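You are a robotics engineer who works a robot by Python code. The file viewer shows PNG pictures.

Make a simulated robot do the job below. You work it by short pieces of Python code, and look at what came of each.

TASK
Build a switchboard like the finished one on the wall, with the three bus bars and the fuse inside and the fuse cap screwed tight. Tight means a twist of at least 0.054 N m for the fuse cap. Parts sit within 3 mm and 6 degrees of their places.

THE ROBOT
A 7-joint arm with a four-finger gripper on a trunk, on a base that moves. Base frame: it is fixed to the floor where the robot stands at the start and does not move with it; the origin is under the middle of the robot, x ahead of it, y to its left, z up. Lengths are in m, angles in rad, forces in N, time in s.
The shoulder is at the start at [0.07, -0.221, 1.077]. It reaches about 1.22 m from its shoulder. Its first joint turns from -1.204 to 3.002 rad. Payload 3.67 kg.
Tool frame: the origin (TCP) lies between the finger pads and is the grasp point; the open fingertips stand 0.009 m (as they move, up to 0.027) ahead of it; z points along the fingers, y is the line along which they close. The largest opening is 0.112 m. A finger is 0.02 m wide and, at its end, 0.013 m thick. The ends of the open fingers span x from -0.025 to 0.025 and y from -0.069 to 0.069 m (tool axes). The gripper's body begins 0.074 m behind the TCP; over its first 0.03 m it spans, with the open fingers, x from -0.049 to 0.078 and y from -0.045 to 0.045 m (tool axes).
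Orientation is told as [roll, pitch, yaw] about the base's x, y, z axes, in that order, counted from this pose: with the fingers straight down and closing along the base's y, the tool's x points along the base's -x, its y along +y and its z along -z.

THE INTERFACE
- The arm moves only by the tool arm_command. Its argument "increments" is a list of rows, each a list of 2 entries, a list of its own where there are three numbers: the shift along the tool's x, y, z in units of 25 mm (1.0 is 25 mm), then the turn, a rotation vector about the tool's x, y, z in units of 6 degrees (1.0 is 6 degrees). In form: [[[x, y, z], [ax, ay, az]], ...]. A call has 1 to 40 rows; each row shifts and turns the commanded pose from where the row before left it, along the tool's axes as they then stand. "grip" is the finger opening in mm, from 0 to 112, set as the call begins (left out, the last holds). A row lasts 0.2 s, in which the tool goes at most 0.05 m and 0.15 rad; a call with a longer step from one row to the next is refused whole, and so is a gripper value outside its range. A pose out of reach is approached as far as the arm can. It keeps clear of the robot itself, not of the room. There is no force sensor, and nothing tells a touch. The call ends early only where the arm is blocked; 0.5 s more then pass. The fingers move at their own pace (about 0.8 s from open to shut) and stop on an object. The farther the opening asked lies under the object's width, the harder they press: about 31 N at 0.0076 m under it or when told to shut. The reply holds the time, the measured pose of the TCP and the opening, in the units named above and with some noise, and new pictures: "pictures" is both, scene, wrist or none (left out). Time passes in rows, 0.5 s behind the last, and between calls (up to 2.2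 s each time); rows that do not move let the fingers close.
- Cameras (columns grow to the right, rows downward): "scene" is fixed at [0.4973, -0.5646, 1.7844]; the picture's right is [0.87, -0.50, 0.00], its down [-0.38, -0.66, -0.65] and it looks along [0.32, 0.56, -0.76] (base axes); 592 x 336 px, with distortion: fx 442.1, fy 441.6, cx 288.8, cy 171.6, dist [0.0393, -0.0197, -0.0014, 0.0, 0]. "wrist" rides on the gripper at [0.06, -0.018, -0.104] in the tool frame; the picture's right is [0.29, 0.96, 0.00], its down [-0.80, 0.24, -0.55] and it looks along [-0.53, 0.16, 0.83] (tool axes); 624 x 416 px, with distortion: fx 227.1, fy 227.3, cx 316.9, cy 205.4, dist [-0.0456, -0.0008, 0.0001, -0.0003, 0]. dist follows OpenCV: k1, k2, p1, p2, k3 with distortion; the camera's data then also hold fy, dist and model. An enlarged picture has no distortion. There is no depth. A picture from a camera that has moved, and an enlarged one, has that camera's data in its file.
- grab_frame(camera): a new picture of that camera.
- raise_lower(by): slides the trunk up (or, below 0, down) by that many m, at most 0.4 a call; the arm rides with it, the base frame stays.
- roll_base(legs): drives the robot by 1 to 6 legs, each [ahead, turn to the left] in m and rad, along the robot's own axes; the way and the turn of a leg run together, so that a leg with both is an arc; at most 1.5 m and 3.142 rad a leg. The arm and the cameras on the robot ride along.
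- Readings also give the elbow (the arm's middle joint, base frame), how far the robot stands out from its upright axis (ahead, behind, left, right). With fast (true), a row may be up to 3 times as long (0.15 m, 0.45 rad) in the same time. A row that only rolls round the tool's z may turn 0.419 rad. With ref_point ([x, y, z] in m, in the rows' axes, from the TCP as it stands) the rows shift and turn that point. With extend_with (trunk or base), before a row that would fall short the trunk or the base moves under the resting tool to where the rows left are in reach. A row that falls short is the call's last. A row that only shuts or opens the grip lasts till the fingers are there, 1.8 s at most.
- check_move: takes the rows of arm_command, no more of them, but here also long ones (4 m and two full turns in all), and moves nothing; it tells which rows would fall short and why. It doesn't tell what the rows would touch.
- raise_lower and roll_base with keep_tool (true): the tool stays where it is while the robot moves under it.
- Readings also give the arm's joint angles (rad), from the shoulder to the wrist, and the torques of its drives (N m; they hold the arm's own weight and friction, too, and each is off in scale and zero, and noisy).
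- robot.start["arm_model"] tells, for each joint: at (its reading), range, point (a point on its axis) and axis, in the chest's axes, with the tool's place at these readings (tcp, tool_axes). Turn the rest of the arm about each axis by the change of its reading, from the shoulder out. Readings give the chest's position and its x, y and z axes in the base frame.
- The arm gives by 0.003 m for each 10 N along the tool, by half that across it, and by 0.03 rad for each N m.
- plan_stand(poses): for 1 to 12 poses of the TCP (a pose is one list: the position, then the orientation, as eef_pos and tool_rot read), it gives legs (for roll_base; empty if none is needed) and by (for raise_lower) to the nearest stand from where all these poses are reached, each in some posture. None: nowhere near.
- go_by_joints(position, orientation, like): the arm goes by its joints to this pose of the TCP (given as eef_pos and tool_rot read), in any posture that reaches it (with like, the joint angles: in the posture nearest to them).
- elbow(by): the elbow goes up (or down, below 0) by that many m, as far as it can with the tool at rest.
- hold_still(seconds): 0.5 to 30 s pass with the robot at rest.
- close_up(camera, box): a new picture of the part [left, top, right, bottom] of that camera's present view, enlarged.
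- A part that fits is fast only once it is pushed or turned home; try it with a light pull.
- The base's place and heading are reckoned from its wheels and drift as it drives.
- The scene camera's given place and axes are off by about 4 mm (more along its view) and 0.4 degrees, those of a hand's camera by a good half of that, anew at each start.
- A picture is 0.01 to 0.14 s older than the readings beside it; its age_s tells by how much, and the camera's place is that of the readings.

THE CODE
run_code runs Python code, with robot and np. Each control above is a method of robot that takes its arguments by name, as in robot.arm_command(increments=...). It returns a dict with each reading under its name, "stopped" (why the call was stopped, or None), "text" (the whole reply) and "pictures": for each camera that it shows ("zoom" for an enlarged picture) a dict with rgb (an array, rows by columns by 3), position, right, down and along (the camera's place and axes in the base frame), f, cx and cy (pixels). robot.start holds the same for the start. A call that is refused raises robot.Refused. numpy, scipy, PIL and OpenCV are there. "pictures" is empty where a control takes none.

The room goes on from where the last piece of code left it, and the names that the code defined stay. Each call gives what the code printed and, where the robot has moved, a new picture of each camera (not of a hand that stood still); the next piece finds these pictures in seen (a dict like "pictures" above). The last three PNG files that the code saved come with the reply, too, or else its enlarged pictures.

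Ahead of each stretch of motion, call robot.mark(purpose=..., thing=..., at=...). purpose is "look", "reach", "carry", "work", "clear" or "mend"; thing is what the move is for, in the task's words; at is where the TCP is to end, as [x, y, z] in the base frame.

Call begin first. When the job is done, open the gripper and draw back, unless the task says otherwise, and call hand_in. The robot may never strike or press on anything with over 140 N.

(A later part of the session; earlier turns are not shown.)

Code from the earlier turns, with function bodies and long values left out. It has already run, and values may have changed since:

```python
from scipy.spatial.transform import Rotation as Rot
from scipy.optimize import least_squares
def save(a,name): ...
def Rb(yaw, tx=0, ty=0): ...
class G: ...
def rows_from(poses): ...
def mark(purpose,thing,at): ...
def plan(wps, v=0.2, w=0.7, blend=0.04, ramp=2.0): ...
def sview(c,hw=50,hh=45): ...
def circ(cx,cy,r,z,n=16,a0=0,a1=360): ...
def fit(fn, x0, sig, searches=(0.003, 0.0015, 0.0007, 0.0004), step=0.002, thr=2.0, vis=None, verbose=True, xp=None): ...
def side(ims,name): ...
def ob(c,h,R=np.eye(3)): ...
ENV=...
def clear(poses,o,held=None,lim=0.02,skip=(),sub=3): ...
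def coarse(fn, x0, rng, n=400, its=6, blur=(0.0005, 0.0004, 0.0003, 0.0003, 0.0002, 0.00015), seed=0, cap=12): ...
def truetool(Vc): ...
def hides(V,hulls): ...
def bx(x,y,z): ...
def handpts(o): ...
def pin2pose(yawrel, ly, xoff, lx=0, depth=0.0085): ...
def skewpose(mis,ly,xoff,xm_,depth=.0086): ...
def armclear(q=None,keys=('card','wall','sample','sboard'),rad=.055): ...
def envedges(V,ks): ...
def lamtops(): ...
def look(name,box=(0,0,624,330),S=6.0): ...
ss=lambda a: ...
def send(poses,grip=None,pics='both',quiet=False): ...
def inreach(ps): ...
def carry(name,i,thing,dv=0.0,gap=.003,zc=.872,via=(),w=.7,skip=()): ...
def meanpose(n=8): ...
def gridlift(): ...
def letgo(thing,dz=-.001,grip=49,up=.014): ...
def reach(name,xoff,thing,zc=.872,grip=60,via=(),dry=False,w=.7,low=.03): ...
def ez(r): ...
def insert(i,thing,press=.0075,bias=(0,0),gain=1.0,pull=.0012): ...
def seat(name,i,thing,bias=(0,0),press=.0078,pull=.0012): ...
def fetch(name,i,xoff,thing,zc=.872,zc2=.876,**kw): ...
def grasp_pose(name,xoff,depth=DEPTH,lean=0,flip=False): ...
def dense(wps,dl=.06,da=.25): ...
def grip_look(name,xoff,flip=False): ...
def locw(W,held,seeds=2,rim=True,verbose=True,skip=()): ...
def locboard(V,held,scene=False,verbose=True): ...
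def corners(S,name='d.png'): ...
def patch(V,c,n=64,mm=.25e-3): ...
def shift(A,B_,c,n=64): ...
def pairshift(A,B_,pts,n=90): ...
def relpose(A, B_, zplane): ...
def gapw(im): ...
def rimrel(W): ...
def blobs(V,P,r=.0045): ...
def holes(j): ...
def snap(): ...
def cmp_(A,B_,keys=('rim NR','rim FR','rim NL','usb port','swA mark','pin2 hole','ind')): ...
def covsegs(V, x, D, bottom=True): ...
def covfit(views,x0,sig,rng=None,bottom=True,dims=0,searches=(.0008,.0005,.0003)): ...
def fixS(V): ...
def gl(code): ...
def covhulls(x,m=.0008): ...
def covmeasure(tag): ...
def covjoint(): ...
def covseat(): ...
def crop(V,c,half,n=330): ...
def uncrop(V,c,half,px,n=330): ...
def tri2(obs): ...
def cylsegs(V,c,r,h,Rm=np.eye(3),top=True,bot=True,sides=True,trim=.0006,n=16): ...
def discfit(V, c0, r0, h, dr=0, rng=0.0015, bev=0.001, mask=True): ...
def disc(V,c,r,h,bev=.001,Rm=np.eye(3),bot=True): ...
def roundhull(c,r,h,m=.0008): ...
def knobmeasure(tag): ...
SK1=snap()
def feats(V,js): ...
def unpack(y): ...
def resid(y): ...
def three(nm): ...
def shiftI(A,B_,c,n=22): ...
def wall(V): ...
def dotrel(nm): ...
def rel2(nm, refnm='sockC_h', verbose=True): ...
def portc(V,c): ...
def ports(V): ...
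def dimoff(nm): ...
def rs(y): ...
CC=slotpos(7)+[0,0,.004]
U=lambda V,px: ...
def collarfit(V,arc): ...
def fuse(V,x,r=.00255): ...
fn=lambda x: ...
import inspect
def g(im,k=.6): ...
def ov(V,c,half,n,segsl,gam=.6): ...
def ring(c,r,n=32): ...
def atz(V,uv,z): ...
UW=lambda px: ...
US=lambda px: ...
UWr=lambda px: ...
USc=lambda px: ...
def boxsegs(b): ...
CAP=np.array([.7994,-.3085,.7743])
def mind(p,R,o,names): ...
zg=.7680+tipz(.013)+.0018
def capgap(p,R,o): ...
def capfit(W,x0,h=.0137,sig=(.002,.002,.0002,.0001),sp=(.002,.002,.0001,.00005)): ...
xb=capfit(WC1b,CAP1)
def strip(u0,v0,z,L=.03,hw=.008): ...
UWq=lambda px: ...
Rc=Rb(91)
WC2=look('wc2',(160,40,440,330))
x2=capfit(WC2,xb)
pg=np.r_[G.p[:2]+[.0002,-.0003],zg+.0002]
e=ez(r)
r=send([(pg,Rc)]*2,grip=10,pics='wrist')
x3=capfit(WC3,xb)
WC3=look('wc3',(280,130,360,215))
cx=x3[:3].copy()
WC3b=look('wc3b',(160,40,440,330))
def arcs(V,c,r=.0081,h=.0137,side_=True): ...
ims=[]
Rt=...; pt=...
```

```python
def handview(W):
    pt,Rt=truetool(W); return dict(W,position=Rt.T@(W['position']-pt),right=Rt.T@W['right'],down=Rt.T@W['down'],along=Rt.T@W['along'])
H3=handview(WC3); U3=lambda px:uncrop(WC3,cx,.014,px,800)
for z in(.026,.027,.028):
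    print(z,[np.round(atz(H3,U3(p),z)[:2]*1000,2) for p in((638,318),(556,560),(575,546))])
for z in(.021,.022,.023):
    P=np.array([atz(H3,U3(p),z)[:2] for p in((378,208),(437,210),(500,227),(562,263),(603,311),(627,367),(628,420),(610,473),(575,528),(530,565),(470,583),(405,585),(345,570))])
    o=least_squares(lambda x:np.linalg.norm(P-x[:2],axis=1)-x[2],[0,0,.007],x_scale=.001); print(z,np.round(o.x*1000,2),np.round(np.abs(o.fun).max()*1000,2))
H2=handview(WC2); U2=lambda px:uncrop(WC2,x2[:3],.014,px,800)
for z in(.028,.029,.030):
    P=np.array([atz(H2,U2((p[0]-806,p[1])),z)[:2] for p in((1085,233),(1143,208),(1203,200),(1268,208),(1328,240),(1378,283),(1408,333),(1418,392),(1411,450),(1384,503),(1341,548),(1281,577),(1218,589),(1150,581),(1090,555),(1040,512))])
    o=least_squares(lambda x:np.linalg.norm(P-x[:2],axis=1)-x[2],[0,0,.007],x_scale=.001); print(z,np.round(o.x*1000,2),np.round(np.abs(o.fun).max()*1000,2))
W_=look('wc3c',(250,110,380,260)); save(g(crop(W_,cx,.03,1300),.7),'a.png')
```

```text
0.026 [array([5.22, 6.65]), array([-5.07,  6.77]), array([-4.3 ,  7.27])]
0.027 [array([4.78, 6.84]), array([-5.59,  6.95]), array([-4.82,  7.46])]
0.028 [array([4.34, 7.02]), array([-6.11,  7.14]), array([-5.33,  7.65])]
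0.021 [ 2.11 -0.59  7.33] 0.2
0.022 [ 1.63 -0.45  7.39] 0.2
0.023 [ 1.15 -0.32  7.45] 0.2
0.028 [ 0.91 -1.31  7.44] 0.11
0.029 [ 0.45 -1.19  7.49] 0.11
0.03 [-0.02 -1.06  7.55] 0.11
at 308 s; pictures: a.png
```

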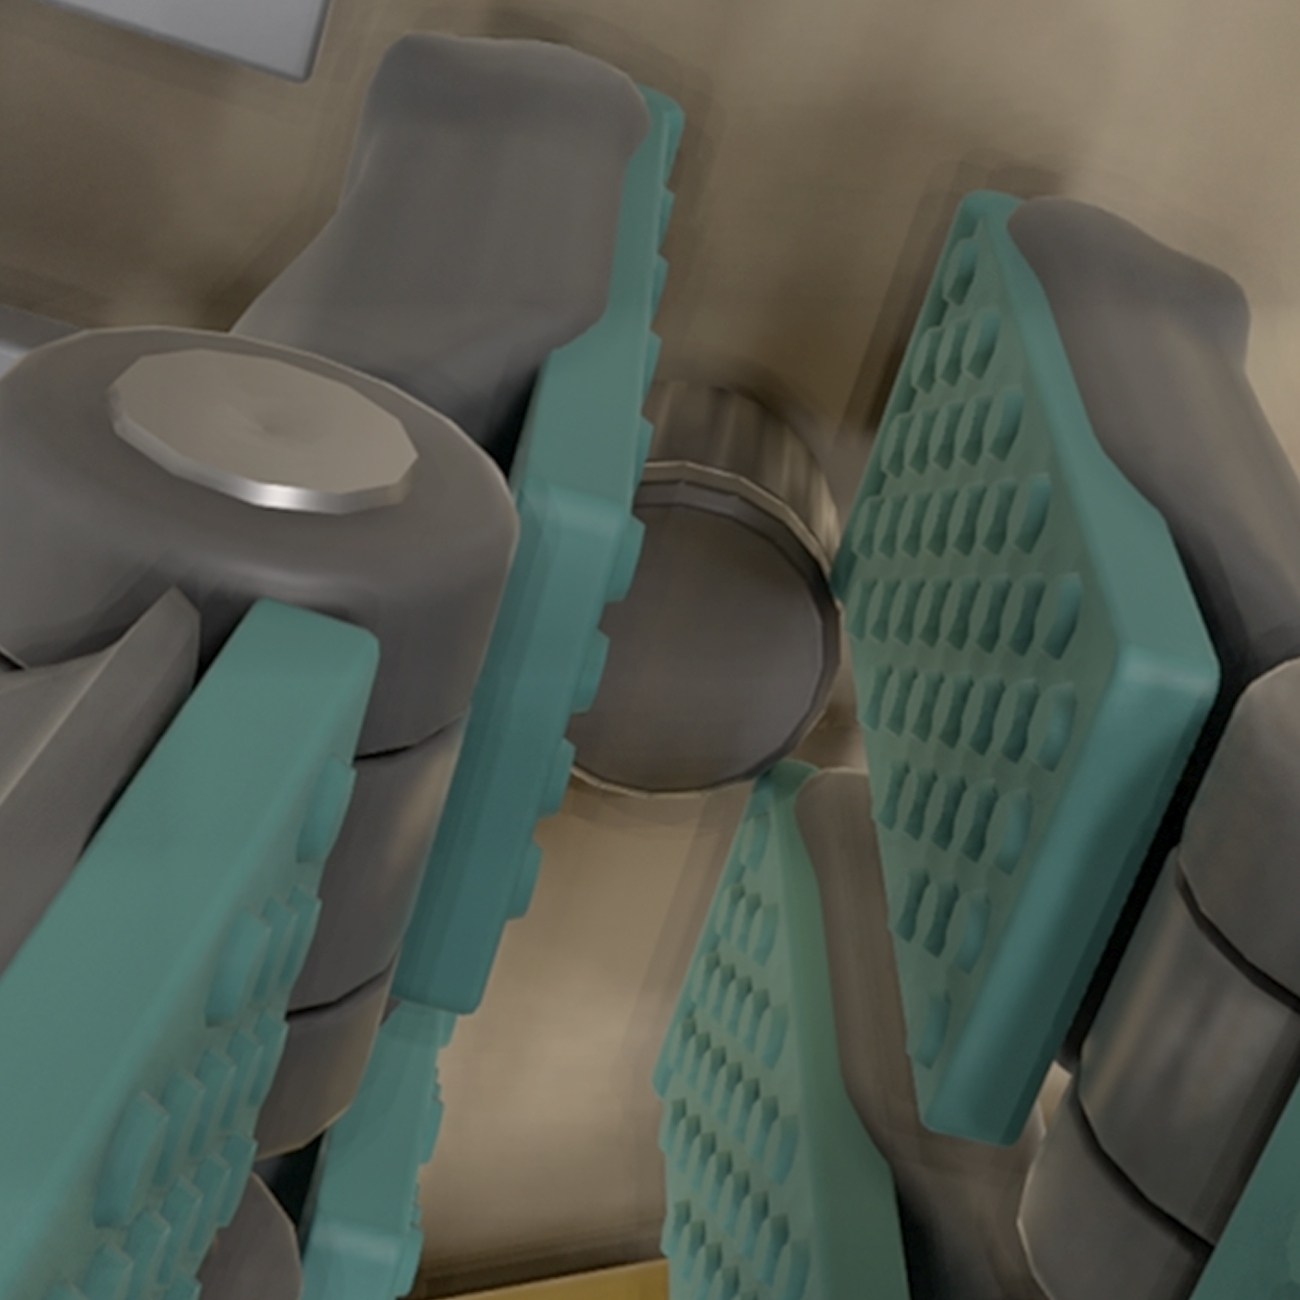

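```python
G.hp=np.array([.0014,-.0002,.0223]); CH=.0137; CR=.0083
PS=245; Rp=Rb(PS)
def over(R,zb): return np.r_[(CC+[.0012,-.0006,0]-R@G.hp)[:2],zb+G.hp[2]+CH]
ph=over(Rp,.8272)
held=roundhull(np.zeros(3),CR,CH)*[1,1,-1]+G.hp
wps=[(G.p+[0,0,.016],G.R,.04),(np.r_[G.p[:2]+[.003,-.003],.888],G.R,.12),(np.array([.81,-.05,.89]),Rb(140)),(np.r_[ph[:2],.888],Rp),(ph,Rp,.07)]
ps=plan(wps,v=.2,w=.9,blend=[.005,.03,.12,.015])
ENV['fuse']=ob([*CC[:2],.82],[.003,.003,.004])
clear(ps,.0134,held,skip=('cap',)); print(len(ps))
ts=[(over(Rb(a),.816),Rb(a)) for a in range(PS,-111,-30)]
print(robot.check_move(increments=rows_from(ps+ts))['text'], len(ps+ts))
```

```text
clearance {'hand:table': (9.0, 0), 'hand:lam1': (0.1, 0), 'hand:lam2': (0.5, 0), 'hand:lam3': (1.0, 0), 'hand:lamrail': (15.9, 0), 'hand:lugs': (16.0, 0), 'hand:flA': (4.2, 0), 'hand:wind': (6.1, 0), 'held:table': (0.3, 0), 'held:lam1': (19.1, 2), 'held:lam2': (11.4, 2), 'held:fuse': (4.3, 25), 'held:collar': (7.0, 25), 'hand:fuse': (11.4, 25), 'held:seat8': (12.5, 25), 'held:seat7': (12.4, 25), 'held:seat6': (13.1, 25), 'held:cover': (14.0, 25), 'hand:collar': (15.8, 25)} of 26
26
every row is in reach 38
at 308 s; pictures: scene, wrist
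```

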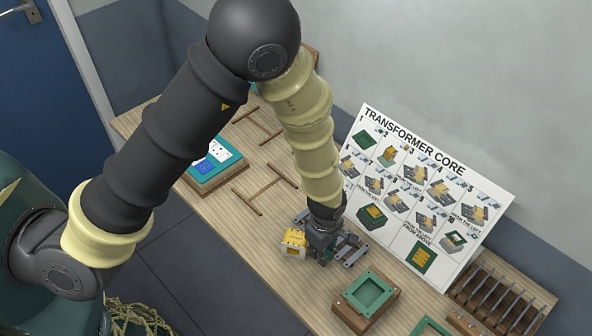

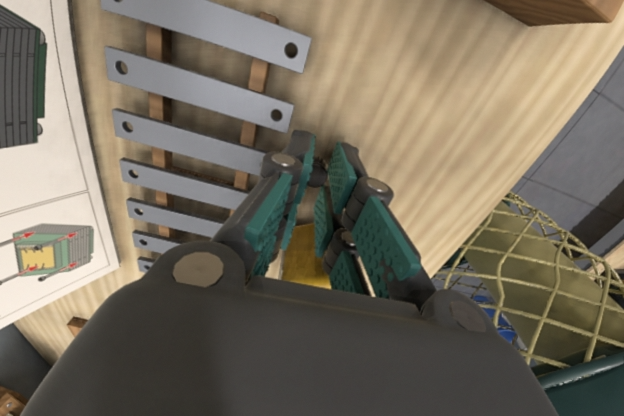

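```python
ph=over(Rp,.834)
wps=[(G.p+[0,0,.016],G.R,.04),(np.r_[G.p[:2]+[.003,-.003],.888],G.R,.12),(np.array([.81,-.05,.892]),Rb(140)),(np.r_[ph[:2],.892],Rp),(ph,Rp,.07)]
ps=plan(wps,v=.2,w=.9,blend=[.005,.03,.12,.015]); inreach(ps)
mark('carry','fuse cap',over(Rp,.8155))
r=send(ps); ENV.pop('cap',None); print(r['elbow'],r["joints allow a turn about the tool's z of"])
WK1=look('wk1'); SK1=snap()
c6=CC+[0,0,.012]
side([g(crop(WK1,c6,.025,800),.7),g(crop(SK1,c6,.025,800),.7)],'a.png')
```

```text
Traceback (most recent call last):
  File "code217", line 5, in <module>
    r=send(ps); ENV.pop('cap',None); print(r['elbow'],r["joints allow a turn about the tool's z of"])
  File "code95", line 6, in send
    r=robot.arm_command(increments=rows[i:i+40],pictures=pics if i+40>=len(rows) else 'none',**kw)
Refused: row 13 steps farther than a row can; nothing moved
at 308 s; pictures: scene, wrist
```

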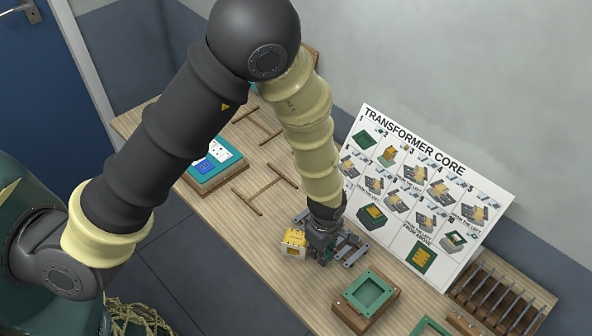

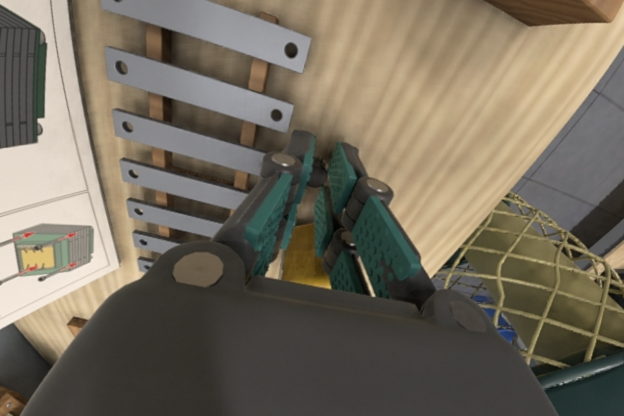

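```python
wps=[(G.p+[0,0,.016],G.R,.04),(np.r_[G.p[:2]+[.003,-.003],.888],G.R,.12),(np.array([.81,-.05,.892]),Rb(150)),(np.r_[ph[:2],.892],Rp),(ph,Rp,.07)]
ps=plan(wps,v=.2,w=.72,blend=[.005,.03,.12,.015]); inreach(ps); clear(ps,.0134,held,skip=('cap',),lim=.01)
mark('carry','fuse cap',over(Rp,.8155))
r=send(ps); ENV.pop('cap',None); print(r['elbow'],r["joints allow a turn about the tool's z of"])
WK1=look('wk1'); SK1=snap()
c6=CC+[0,0,.012]
side([g(crop(WK1,c6,.025,800),.7),g(crop(SK1,c6,.025,800),.7)],'a.png')
```

```text
clearance {'hand:table': (9.0, 0), 'hand:lam1': (0.1, 0), 'hand:lam2': (0.5, 0), 'hand:lam3': (1.0, 0), 'hand:flA': (4.2, 0), 'hand:wind': (6.1, 0), 'held:table': (0.3, 0), 'held:fuse': (9.9, 27)} of 28
t 313.6 stop None p [749.1 258.8 869.5] err [-2.8  0.7 -0.5] rot err [-0.25 -0.13 -0.17] open 13.5
  q [ 2.48  0.28  0.45  2.14 -0.87 -0.66 -2.74] tau [40.87 -3.81  7.66 -8.02  0.15  0.23 -0.12] chest z 1.0776
  by cam: err [ 0.32  0.38 -0.39] rot [-0.12 -0.12 -0.21]
[0.7045, 0.1201, 1.4548] [2.967, -0.524]
at 314 s; pictures: scene, wrist, a.png
```

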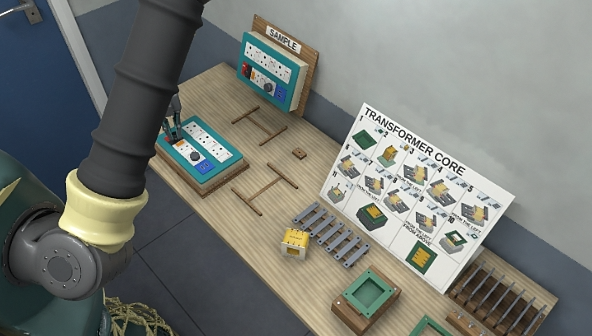

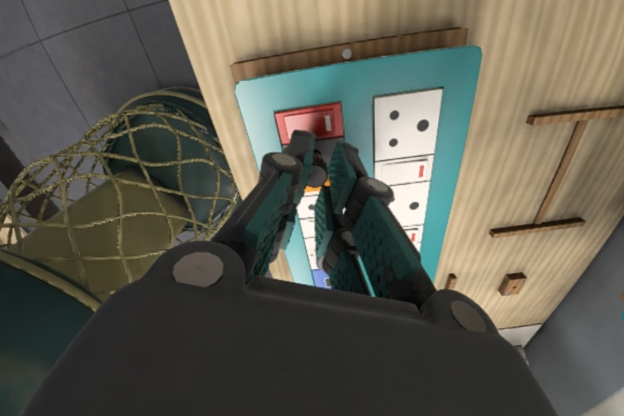

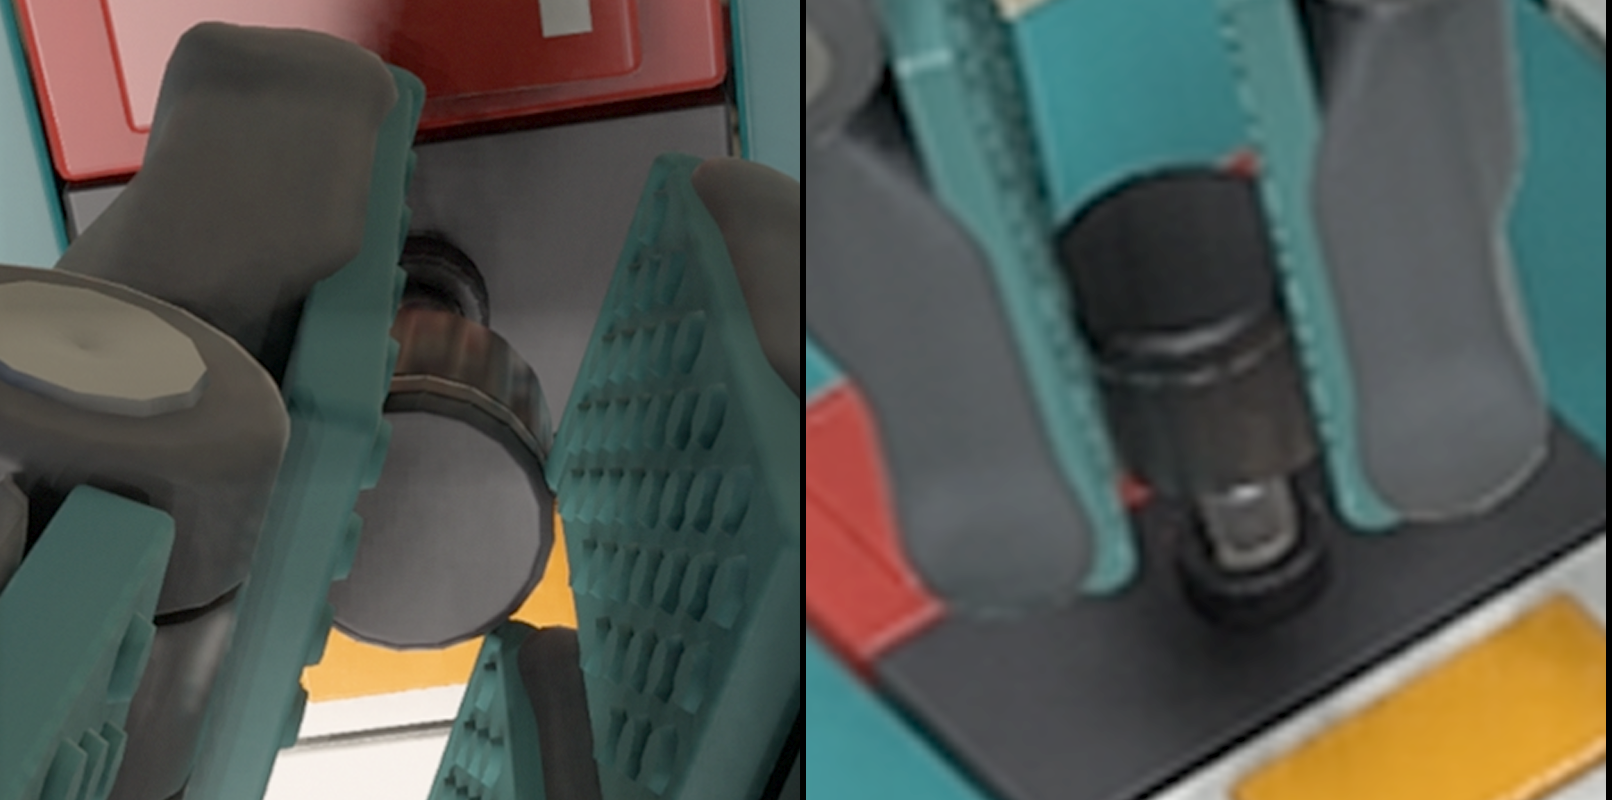

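```python
pt,Rt=truetool(WK1); ct=pt+Rt@G.hp
WL,_=locw(WK1,[roundhull(ct,CR,CH)],rim=False,skip=(11,))
pt,Rt=truetool(WL); ct=pt+Rt@G.hp; print('tool-cmd',(pt-G.p)*1000,'captop-CC',(ct-CC)*1000)
SKb=dict(SK1,position=SK1['position']+[-.00063,-.00065,0])
def Ls(ct,dn=np.array([0,0,-1.])): return [(ring(CC,.0031),(255,0,255)),(ring(CC,.0049),(255,0,255)),(ring(CC-[0,0,.004],.005),(255,0,255)),(ring(CC+[0,0,.0053],.0016),(255,255,0)),(ring(ct,.0074),(0,255,0)),(ring(ct+dn*.001,CR),(0,255,0)),(ring(ct+dn*CH,.0081),(0,255,255))]
c7=CC+[0,0,.014]
side([ov(WL,c7,.018,800,Ls(ct),.55),ov(SKb,c7,.018,800,Ls(ct),.55)],'a.png')
side([g(crop(WL,c7,.018,800),.55),g(crop(SKb,c7,.018,800),.55)],'b.png')
```

```text
locw [-0.85 -0.16 -0.68 -1.05 -0.34  0.95] 326 343 0.44
locw [-0.85 -0.16 -0.68 -1.05 -0.35  0.95] 325 343 0.44
tool-cmd [-1.3149 -0.3971 -1.0648] captop-CC [-0.0572 -1.0676 28.2616]
at 314 s; pictures: a.png, b.png
```

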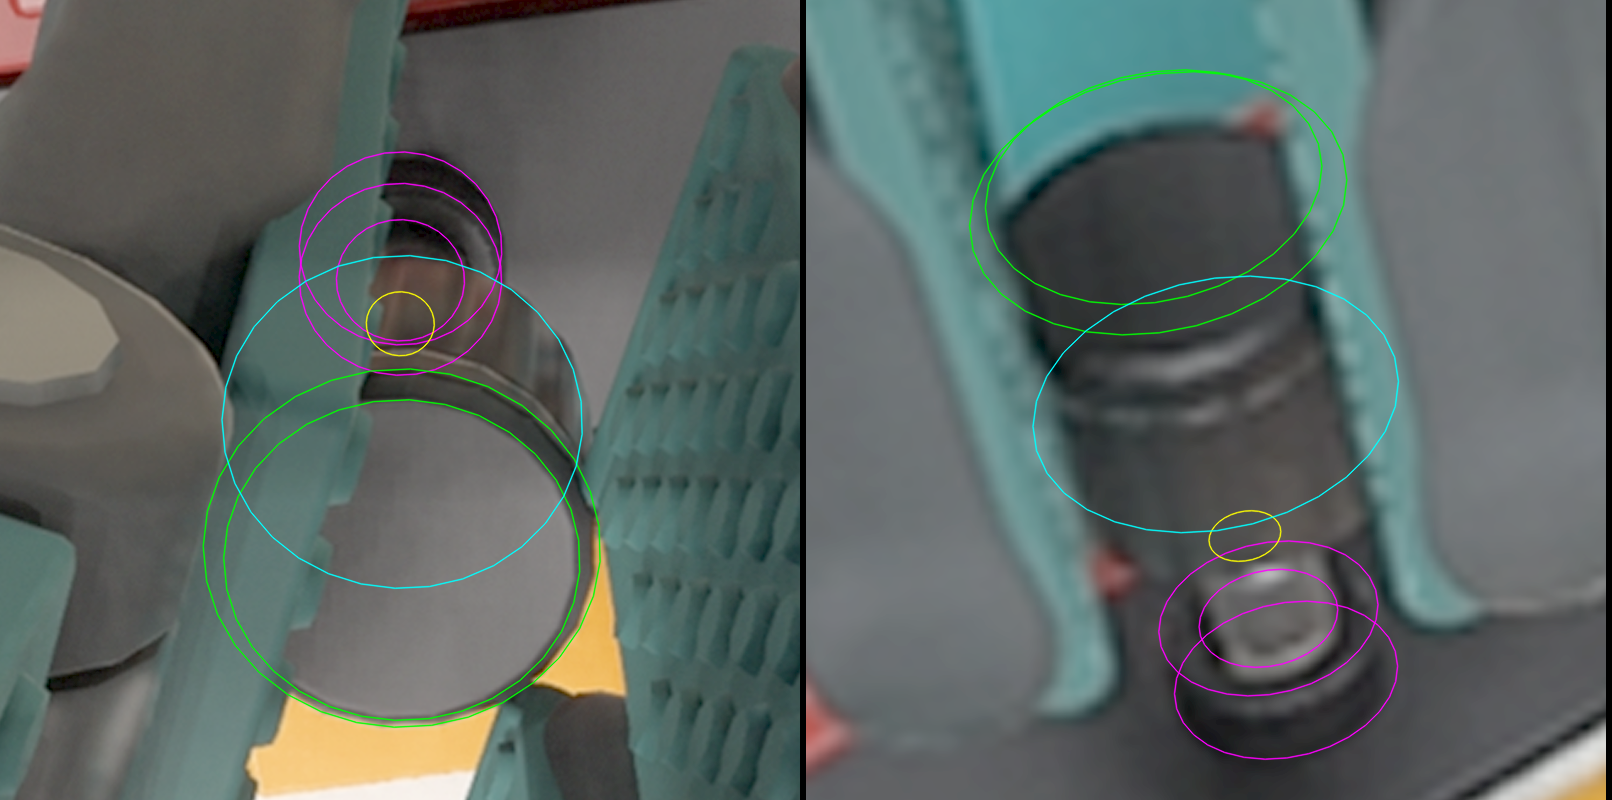

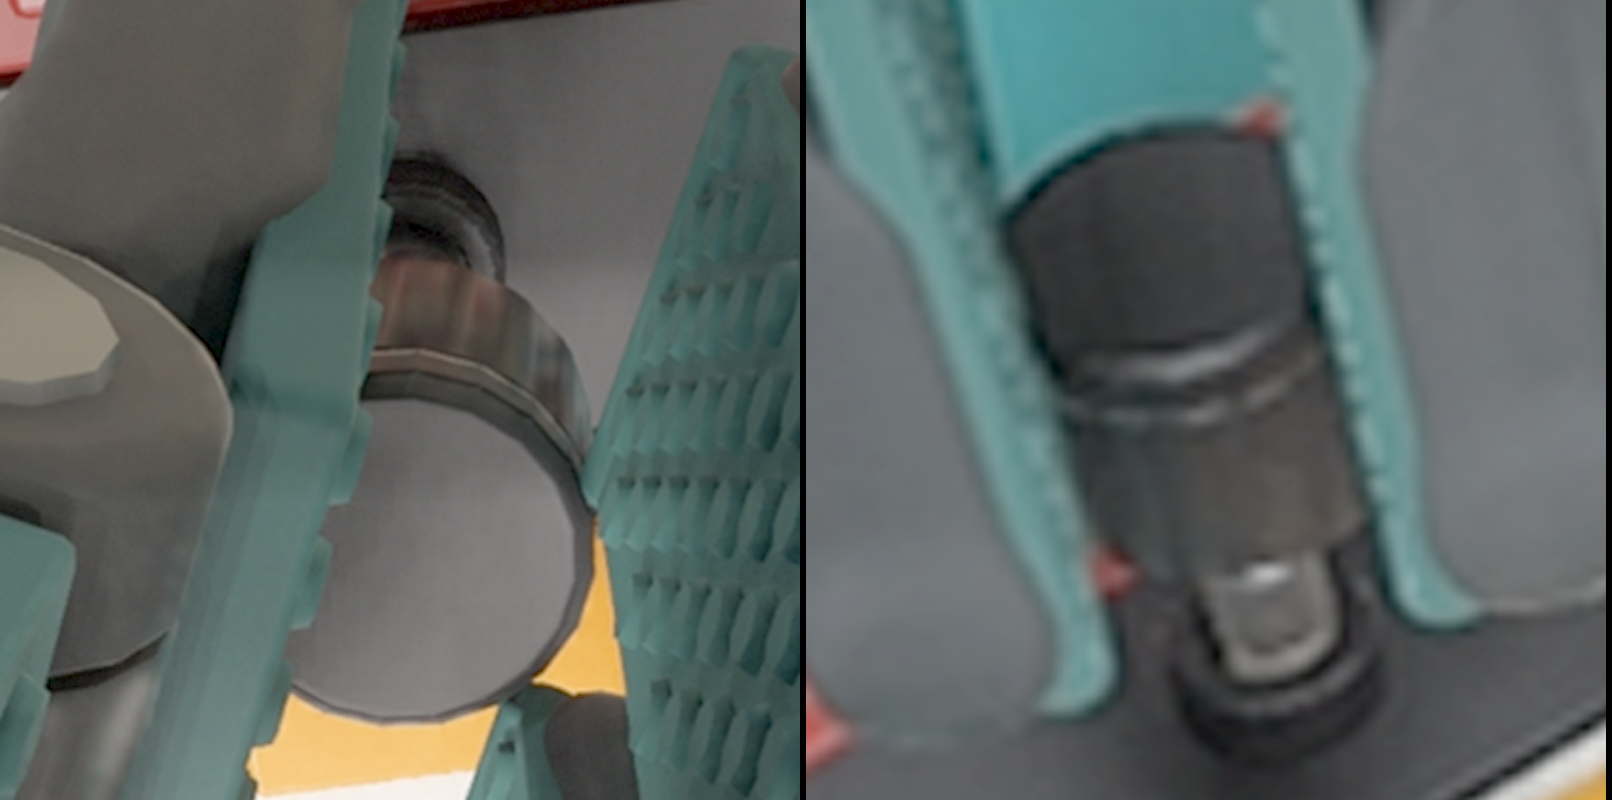

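```python
UW=lambda px:uncrop(WL,c7,.018,px,800); US=lambda px:uncrop(SKb,c7,.018,(px[0]-806,px[1]),800)
def ringres(V,uvs,c,r,Rm):
    # distance (mm) of the back-projected points from a circle
    out=[]; n=Rm[:,2]
    for uv in uvs:
        d=V['right']*(uv[0]-V['cx'])/V['f']+V['down']*(uv[1]-V['cy'])/V['f']+V['along']; t=(c-V['position'])@n/(d@n); out.append((np.linalg.norm(V['position']+t*d-c)-r)*1000)
    return out
w_flat=[UW(p) for p in((362,400),(412,398),(467,413),(520,443),(557,487),(574,535),(575,580),(556,631),(523,673),(478,700),(440,716),(385,718),(330,703))]
w_foot=[UW(p) for p in((385,258),(420,258),(460,268),(500,283),(535,314),(562,352),(582,398))]
s_far=[US(p) for p in((1010,205),(1050,170),(1100,143),(1160,125),(1230,124))]
s_near=[US(p) for p in((1085,355),(1130,358),(1180,350),(1230,334),(1275,308))]
s_foot=[US(p) for p in((1140,566),(1195,576),(1260,568),(1320,548),(1360,525))]
s_col=[US(p) for p in((1180,705),(1215,748),(1270,762),(1330,748),(1375,700))]
oc=least_squares(lambda x:ringres(SKb,s_col,CC+[x[0],x[1],-.004],.005,np.eye(3)),[0,0.],x_scale=.001); print('scene collar foot',oc.x*1000,np.round(oc.fun,2))
def res(x):
    Rm=Rot.from_rotvec([x[3],x[4],0]).as_matrix(); c=x[:3]; n=Rm[:,2]
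    return np.r_[ringres(WL,w_flat,c,x[5],Rm),ringres(WL,w_foot,c-n*x[6],x[7],Rm),np.array(ringres(SKb,s_far,c,x[5]+.0001,Rm)+ringres(SKb,s_near,c,x[5],Rm)+ringres(SKb,s_foot,c-n*x[6],x[7],Rm))*.7,(x[6]-.0137)/.003,(x[7]-.0083)/.002,x[3:5]/.3]
o=least_squares(res,np.r_[ct,0,0,.0074,.0137,.0083],x_scale=[.001]*3+[.05]*2+[.001]*3); X=o.x; print('top-CC',(X[:3]-CC)*1000,'tilt',np.degrees(X[3:5]),X[5:]*1000,np.round(o.fun,2))
Rm=Rot.from_rotvec([X[3],X[4],0]).as_matrix(); fb=X[:3]-Rm[:,2]*X[6]; print('foot-CC',(fb-CC)*1000,'top in hand',Rt.T@(X[:3]-pt)*1000)
fs=[[pt+Rt@[sx*.005,sy*.00675,.0262],pt+Rt@[sx*.025,sy*.00675,.0262]] for sx in(1,-1) for sy in(1,-1)]
L=Ls(X[:3],-Rm[:,2])+[(fs,(255,0,0))]
side([ov(WL,c7,.024,800,L,.55),ov(SKb,c7,.024,800,L,.55)],'a.png')
```

```text
scene collar foot [-0.175  -0.1004] [-0.29 -0.1   0.18  0.15 -0.43]
top-CC [-0.4023 -2.0673 25.9139] tilt [-0.8725 -0.7518] [ 7.4997 13.0694  8.414 ] [-0.02 -0.03 -0.11 -0.    0.06  0.08  0.11  0.05  0.08 -0.01  0.15  0.06 -0.08  0.1   0.12  0.03  0.14 -0.02 -0.12 -0.03  0.2  -0.03 -0.17 -0.19 -0.22  0.23
  0.11 -0.08 -0.15 -0.21 -0.14 -0.04 -0.08 -0.03  0.02 -0.21  0.06 -0.05 -0.04]
foot-CC [-0.2308 -2.2663 12.8471] top in hand [ 0.3523 -0.0941 24.651 ]
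at 314 s; pictures: a.png
```

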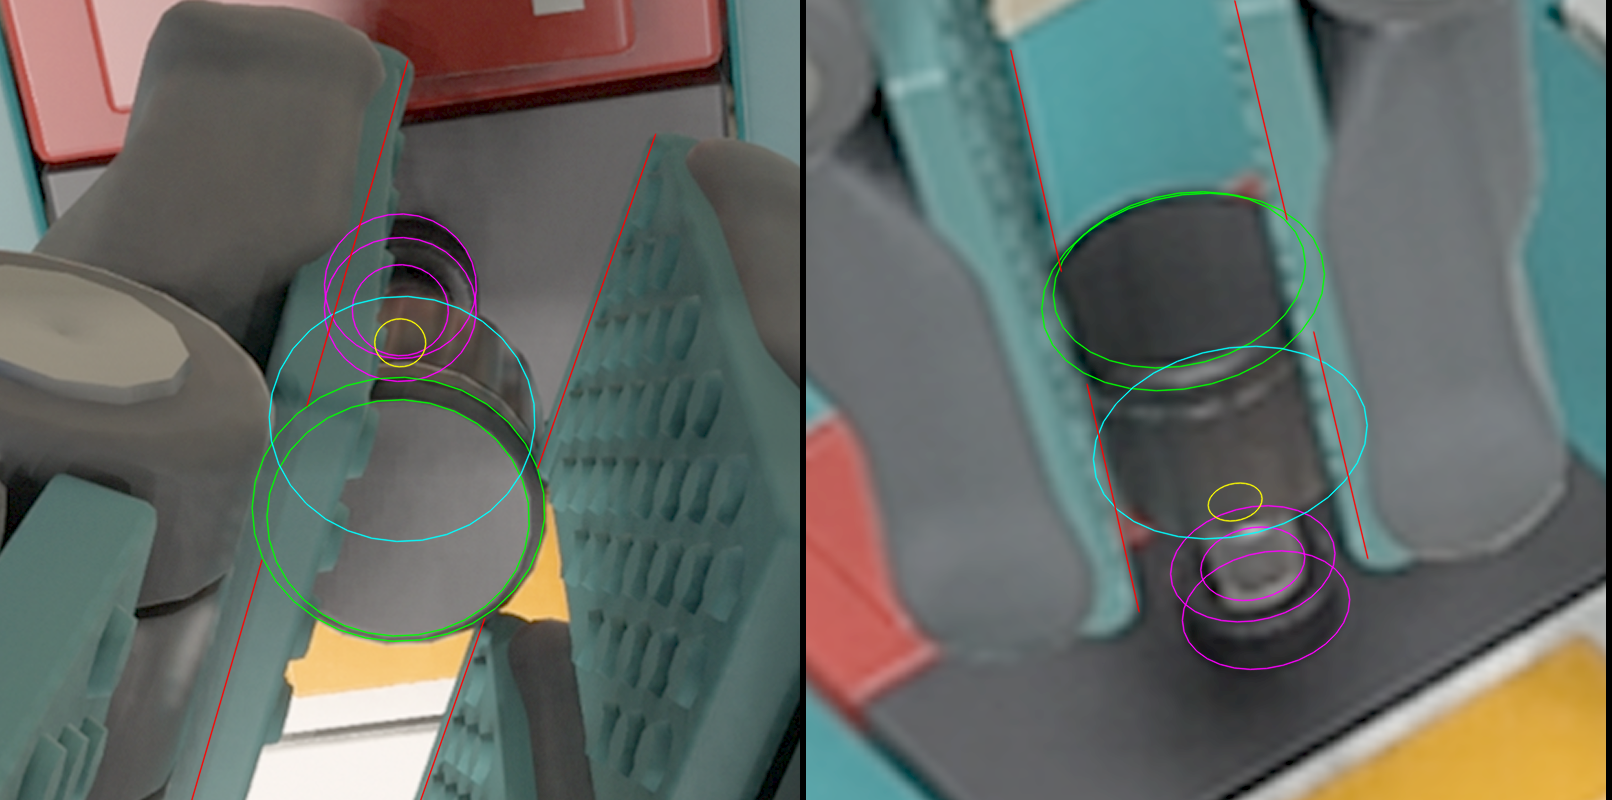

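```python
G.hp=Rt.T@(X[:3]-pt); CH=.0131; CR=.0084
d=CC-(fb*.7+X[:3]*.3); d[2]=0
p1=G.p+d+[0,0,-(fb[2]-CC[2])+.0015]
mark('carry','fuse cap',p1-[0,0,.005])
r=send(plan([(p1+[0,0,.007],Rp),(p1,Rp)],v=.014,blend=.002))
def capfit2(W,S,c0,show=True):
    pt,Rt=truetool(W); W,_=locw(W,[roundhull(pt+Rt@G.hp,CR,CH)],rim=False,skip=(11,),seeds=1)
    pt,Rt=truetool(W); ct=pt+Rt@G.hp; print('tool-cmd',np.round((pt-G.p)*1000,2),'top-CC',np.round((ct-CC)*1000,2),'foot-CC',np.round((ct+Rt[:,2]*CH-CC)*1000,2),'tilt',np.round(np.degrees(Rt[:2,2]),2))
    S=dict(S,position=S['position']+[-.00046,-.00055,0])
    if show:
        L=[(ring(CC-[0,0,.004],.005),(255,0,255)),(ring(ct,.0075),(0,255,0)),(ring(ct+Rt[:,2]*CH,CR),(0,255,255))]
        side([ov(W,ct-[0,0,.007],.018,800,L,.55),ov(S,ct-[0,0,.007],.018,800,L,.55)],'a.png')
    return W,S,ct
WK2,SK2,ct=capfit2(look('wk2'),snap(),None)
```

```text
t 315.1 stop None p [750.2 260.1 857.7] err [-1.9 -0.2 -1. ] rot err [-0.3  -0.24 -0.11] open 13.5
  q [ 2.47  0.26  0.45  2.14 -0.88 -0.64 -2.72] tau [41.36 -2.47  7.89 -7.83  0.15  0.13 -0.04] chest z 1.0776
  by cam: err [ 0.32  1.27 -1.01] rot [-0.23 -0.09 -0.26]
locw [-1.11 -0.62 -0.14 -0.17 -0.83  2.  ] 299 320 0.47
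tool-cmd [-1.56  0.05 -1.15] top-CC [-0.36  0.56 14.48] foot-CC [-0.33  0.5   1.38] tilt [ 0.14 -0.24]
at 315 s; pictures: scene, wrist, a.png
```

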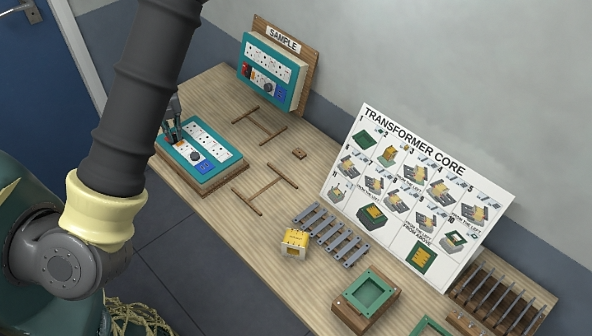

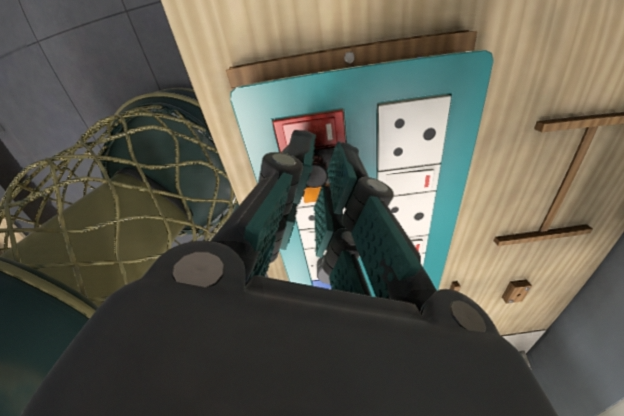

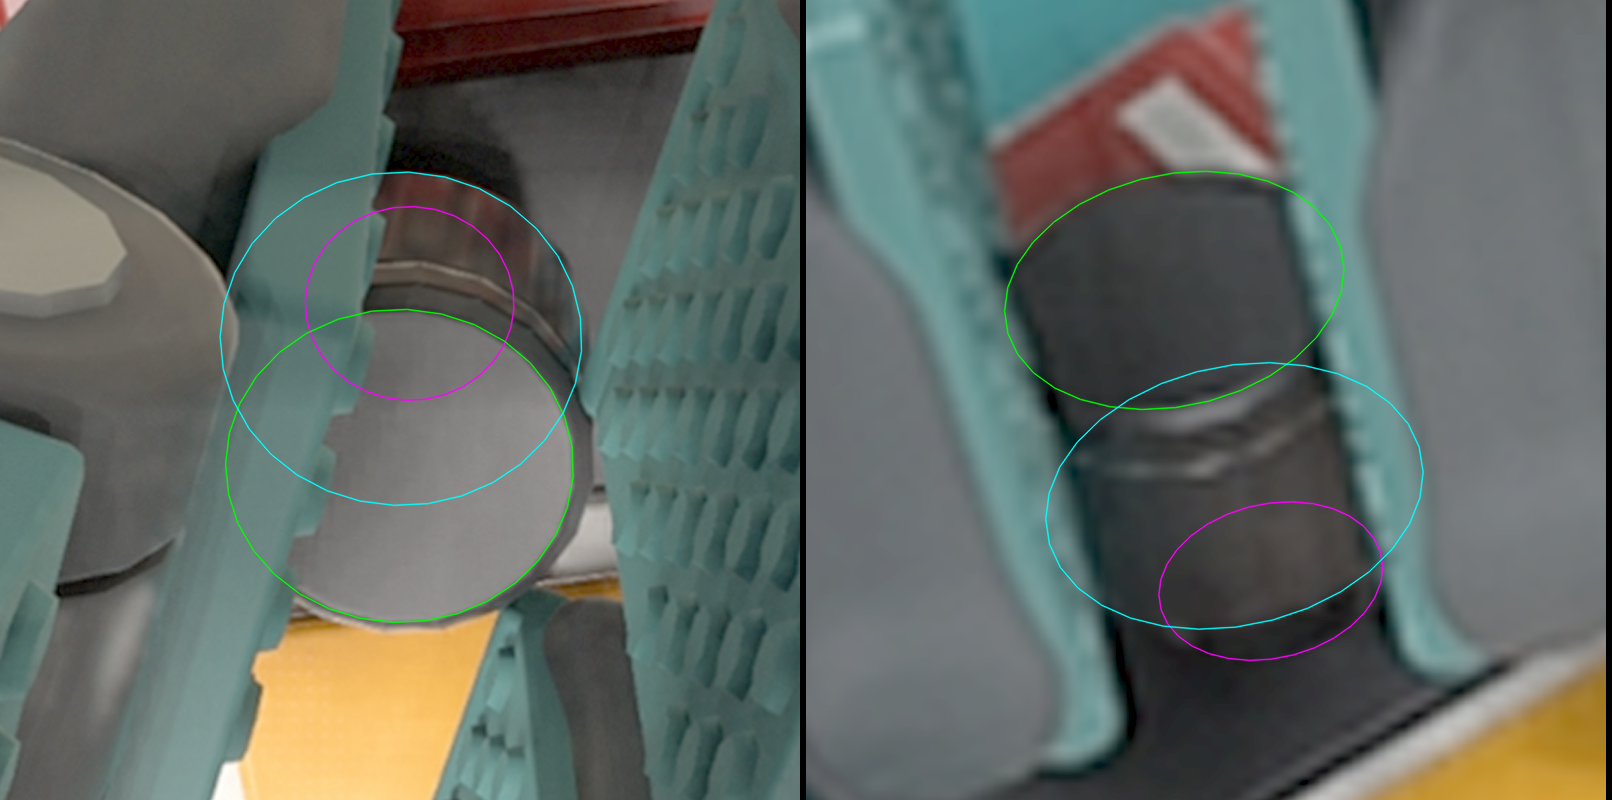

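```python
p2=G.p+[.00033,-.00045,0]; p3=p2-[0,0,.0066]
mark('carry','fuse cap',p3)
r=send([(p2-[0,0,.0005],Rp),(p2-[0,0,.002],Rp),(p2-[0,0,.004],Rp),(p2-[0,0,.0056],Rp),(p3,Rp)])
WK3,SK3,ct=capfit2(look('wk3'),snap(),None)
```

```text
t 316.2 stop None p [752.8 261.2 855.9] err [0.3 1.4 3.8] rot err [-0.25 -0.26 -0.17] open 13.5
  q [ 2.46  0.26  0.44  2.14 -0.88 -0.63 -2.72] tau [36.37 -3.68  5.17 -6.89 -0.03  0.27 -0.13] chest z 1.0789
  by cam: err [-0.56 -0.34  3.79] rot [-0.15 -0.14 -0.26]
locw [-0.15  0.71 -0.63 -0.45 -0.7   2.83] 283 318 0.39
tool-cmd [-1.47 -0.25  3.16] top-CC [ 0.08 -0.17 12.19] foot-CC [ 0.12 -0.21 -0.91] tilt [ 0.18 -0.18]
at 316 s; pictures: scene, wrist, a.png
```

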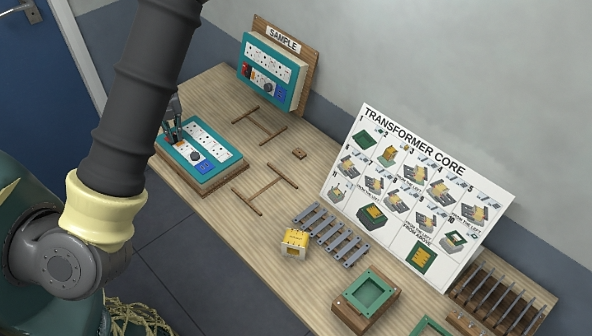

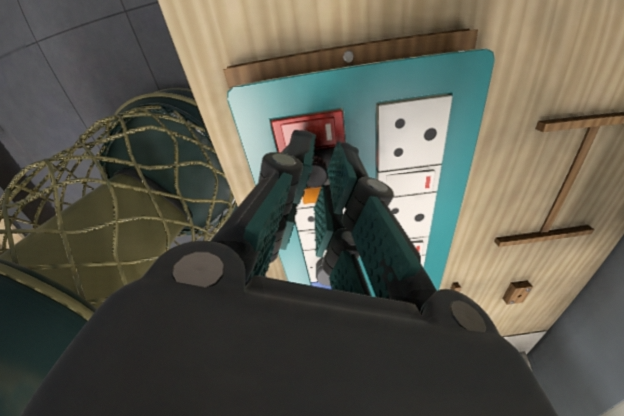

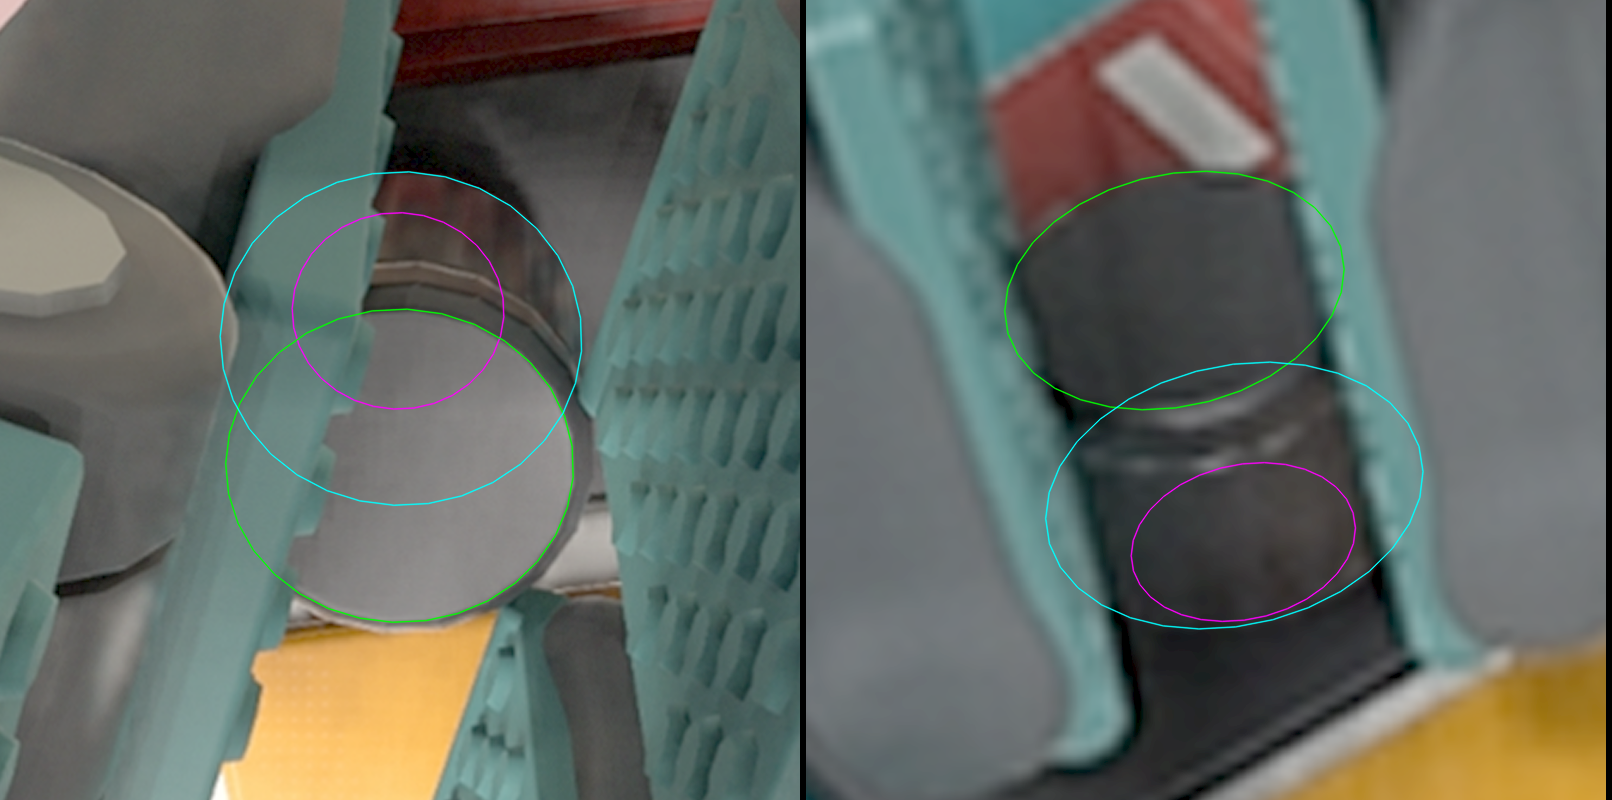

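```python
G.yaw=245.; off0=(G.p-(CC-Rp@G.hp))[:2]; print(off0*1000)
def capp(yaw,z,off):
    R=Rb(yaw); return np.r_[(CC-R@G.hp)[:2]+off,z],R
def turnrows(y1,z1,off1,step=8.2):
    y0,z0=G.yaw,G.p[2]; off=(G.p-(CC-G.R@G.hp))[:2]; n=int(np.ceil(abs(y1-y0)/step))+1
    sp=np.ones(n); sp[0]=sp[-1]=.5; t=np.cumsum(sp)/sp.sum()
    return [capp(y0+(y1-y0)*s,z0+(z1-z0)*s,off+(np.array(off1)-off)*s) for s in t]
ps=turnrows(125,G.p[2],[.0013,-.0004]); inreach(ps)
mark('work','fuse cap',ps[-1][0])
r=send(ps); G.yaw=125.
WK4,SK4,ct=capfit2(look('wk4'),snap(),None)
```

```text
[1.4655 0.1624]
t 319.9 stop None p [752.5 261.7 854. ] err [0.4 1.8 1.9] rot err [ 0.24 -0.25  0.24] open 13.5
  q [ 2.58 -0.09  0.19  2.14 -0.07 -0.43 -1.35] tau [35.69  3.18 -0.75 -8.29  0.09  0.65 -0.09] chest z 1.0790
  by cam: err [-0.11  0.36  2.72] rot [ 0.25 -0.47  0.21]
locw [-0.23  0.55 -0.33 -1.17  1.95  2.48] 445 562 0.78
tool-cmd [-1.2   0.28  2.4 ] top-CC [ 0.26 -0.04 11.44] foot-CC [ 0.34 -0.   -1.66] tilt [0.36 0.18]
at 320 s; pictures: scene, wrist, a.png
```

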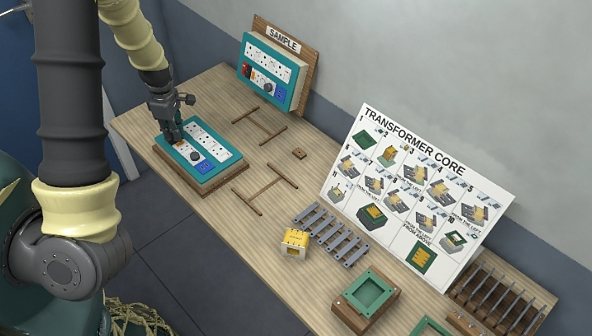

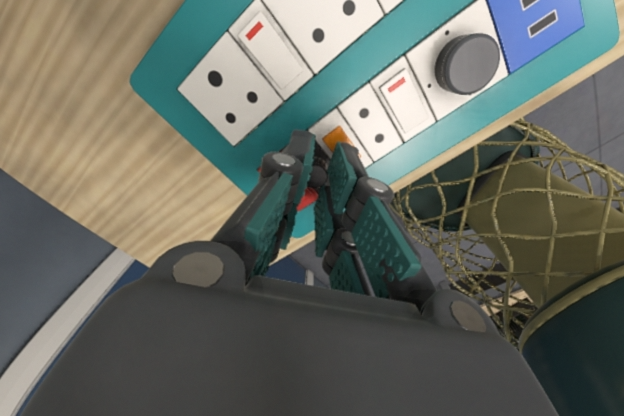

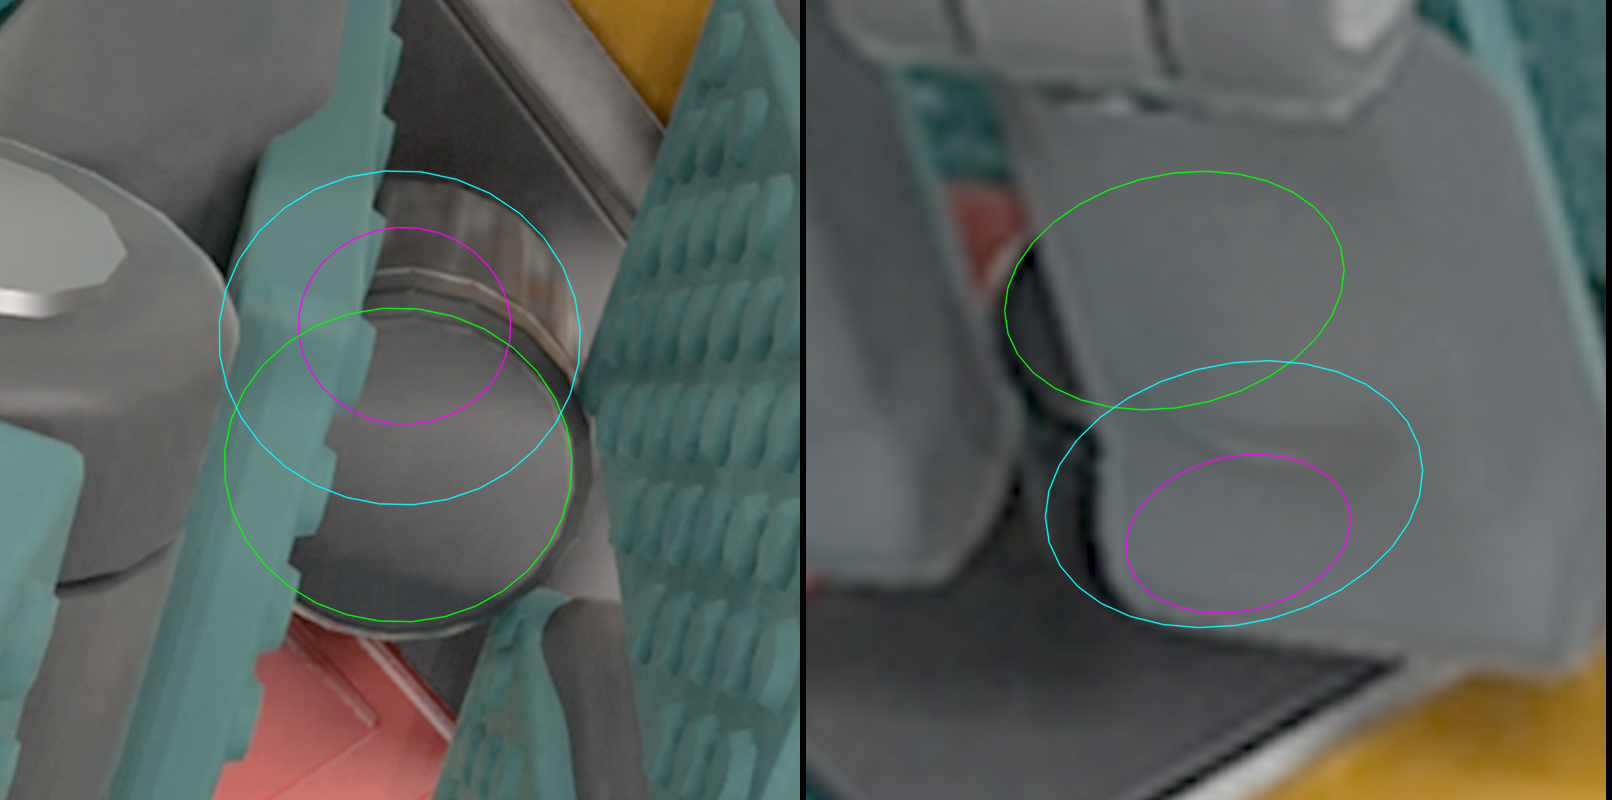

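```python
G.hp=np.array([.00015,-.0001,G.hp[2]])
ps=turnrows(-115,G.p[2]-.001,[.0012,-.0005]); print(len(ps))
t=robot.check_move(increments=rows_from(ps))['text']; print(t)
if 'every row' in t:
    mark('work','fuse cap',ps[-1][0])
    r=send(ps); G.yaw=-115.
    WK5,SK5,ct=capfit2(look('wk5'),snap(),None)
```

```text
31
every row is in reach
t 326.4 stop None p [752.8 261.2 853.7] err [0.5 1.8 2.6] rot err [-0.2  -0.16  0.06] open 13.5
  q [ 2.6  -0.24  0.1   2.14  0.34 -0.46  2.48] tau [37.52  7.02 -3.52 -8.1  -0.01  0.37 -0.08] chest z 1.0770
  by cam: err [-1.4   0.14  1.31] rot [-0.08 -0.13  0.07]
locw [ 1.05  0.58  0.68 -0.01 -0.06  4.92] 283 311 0.46
tool-cmd [-1.1   0.11  1.99] top-CC [ 0.15 -0.43 10.02] foot-CC [ 0.19 -0.44 -3.08] tilt [ 0.14 -0.08]
at 326 s; pictures: scene, wrist, a.png
```

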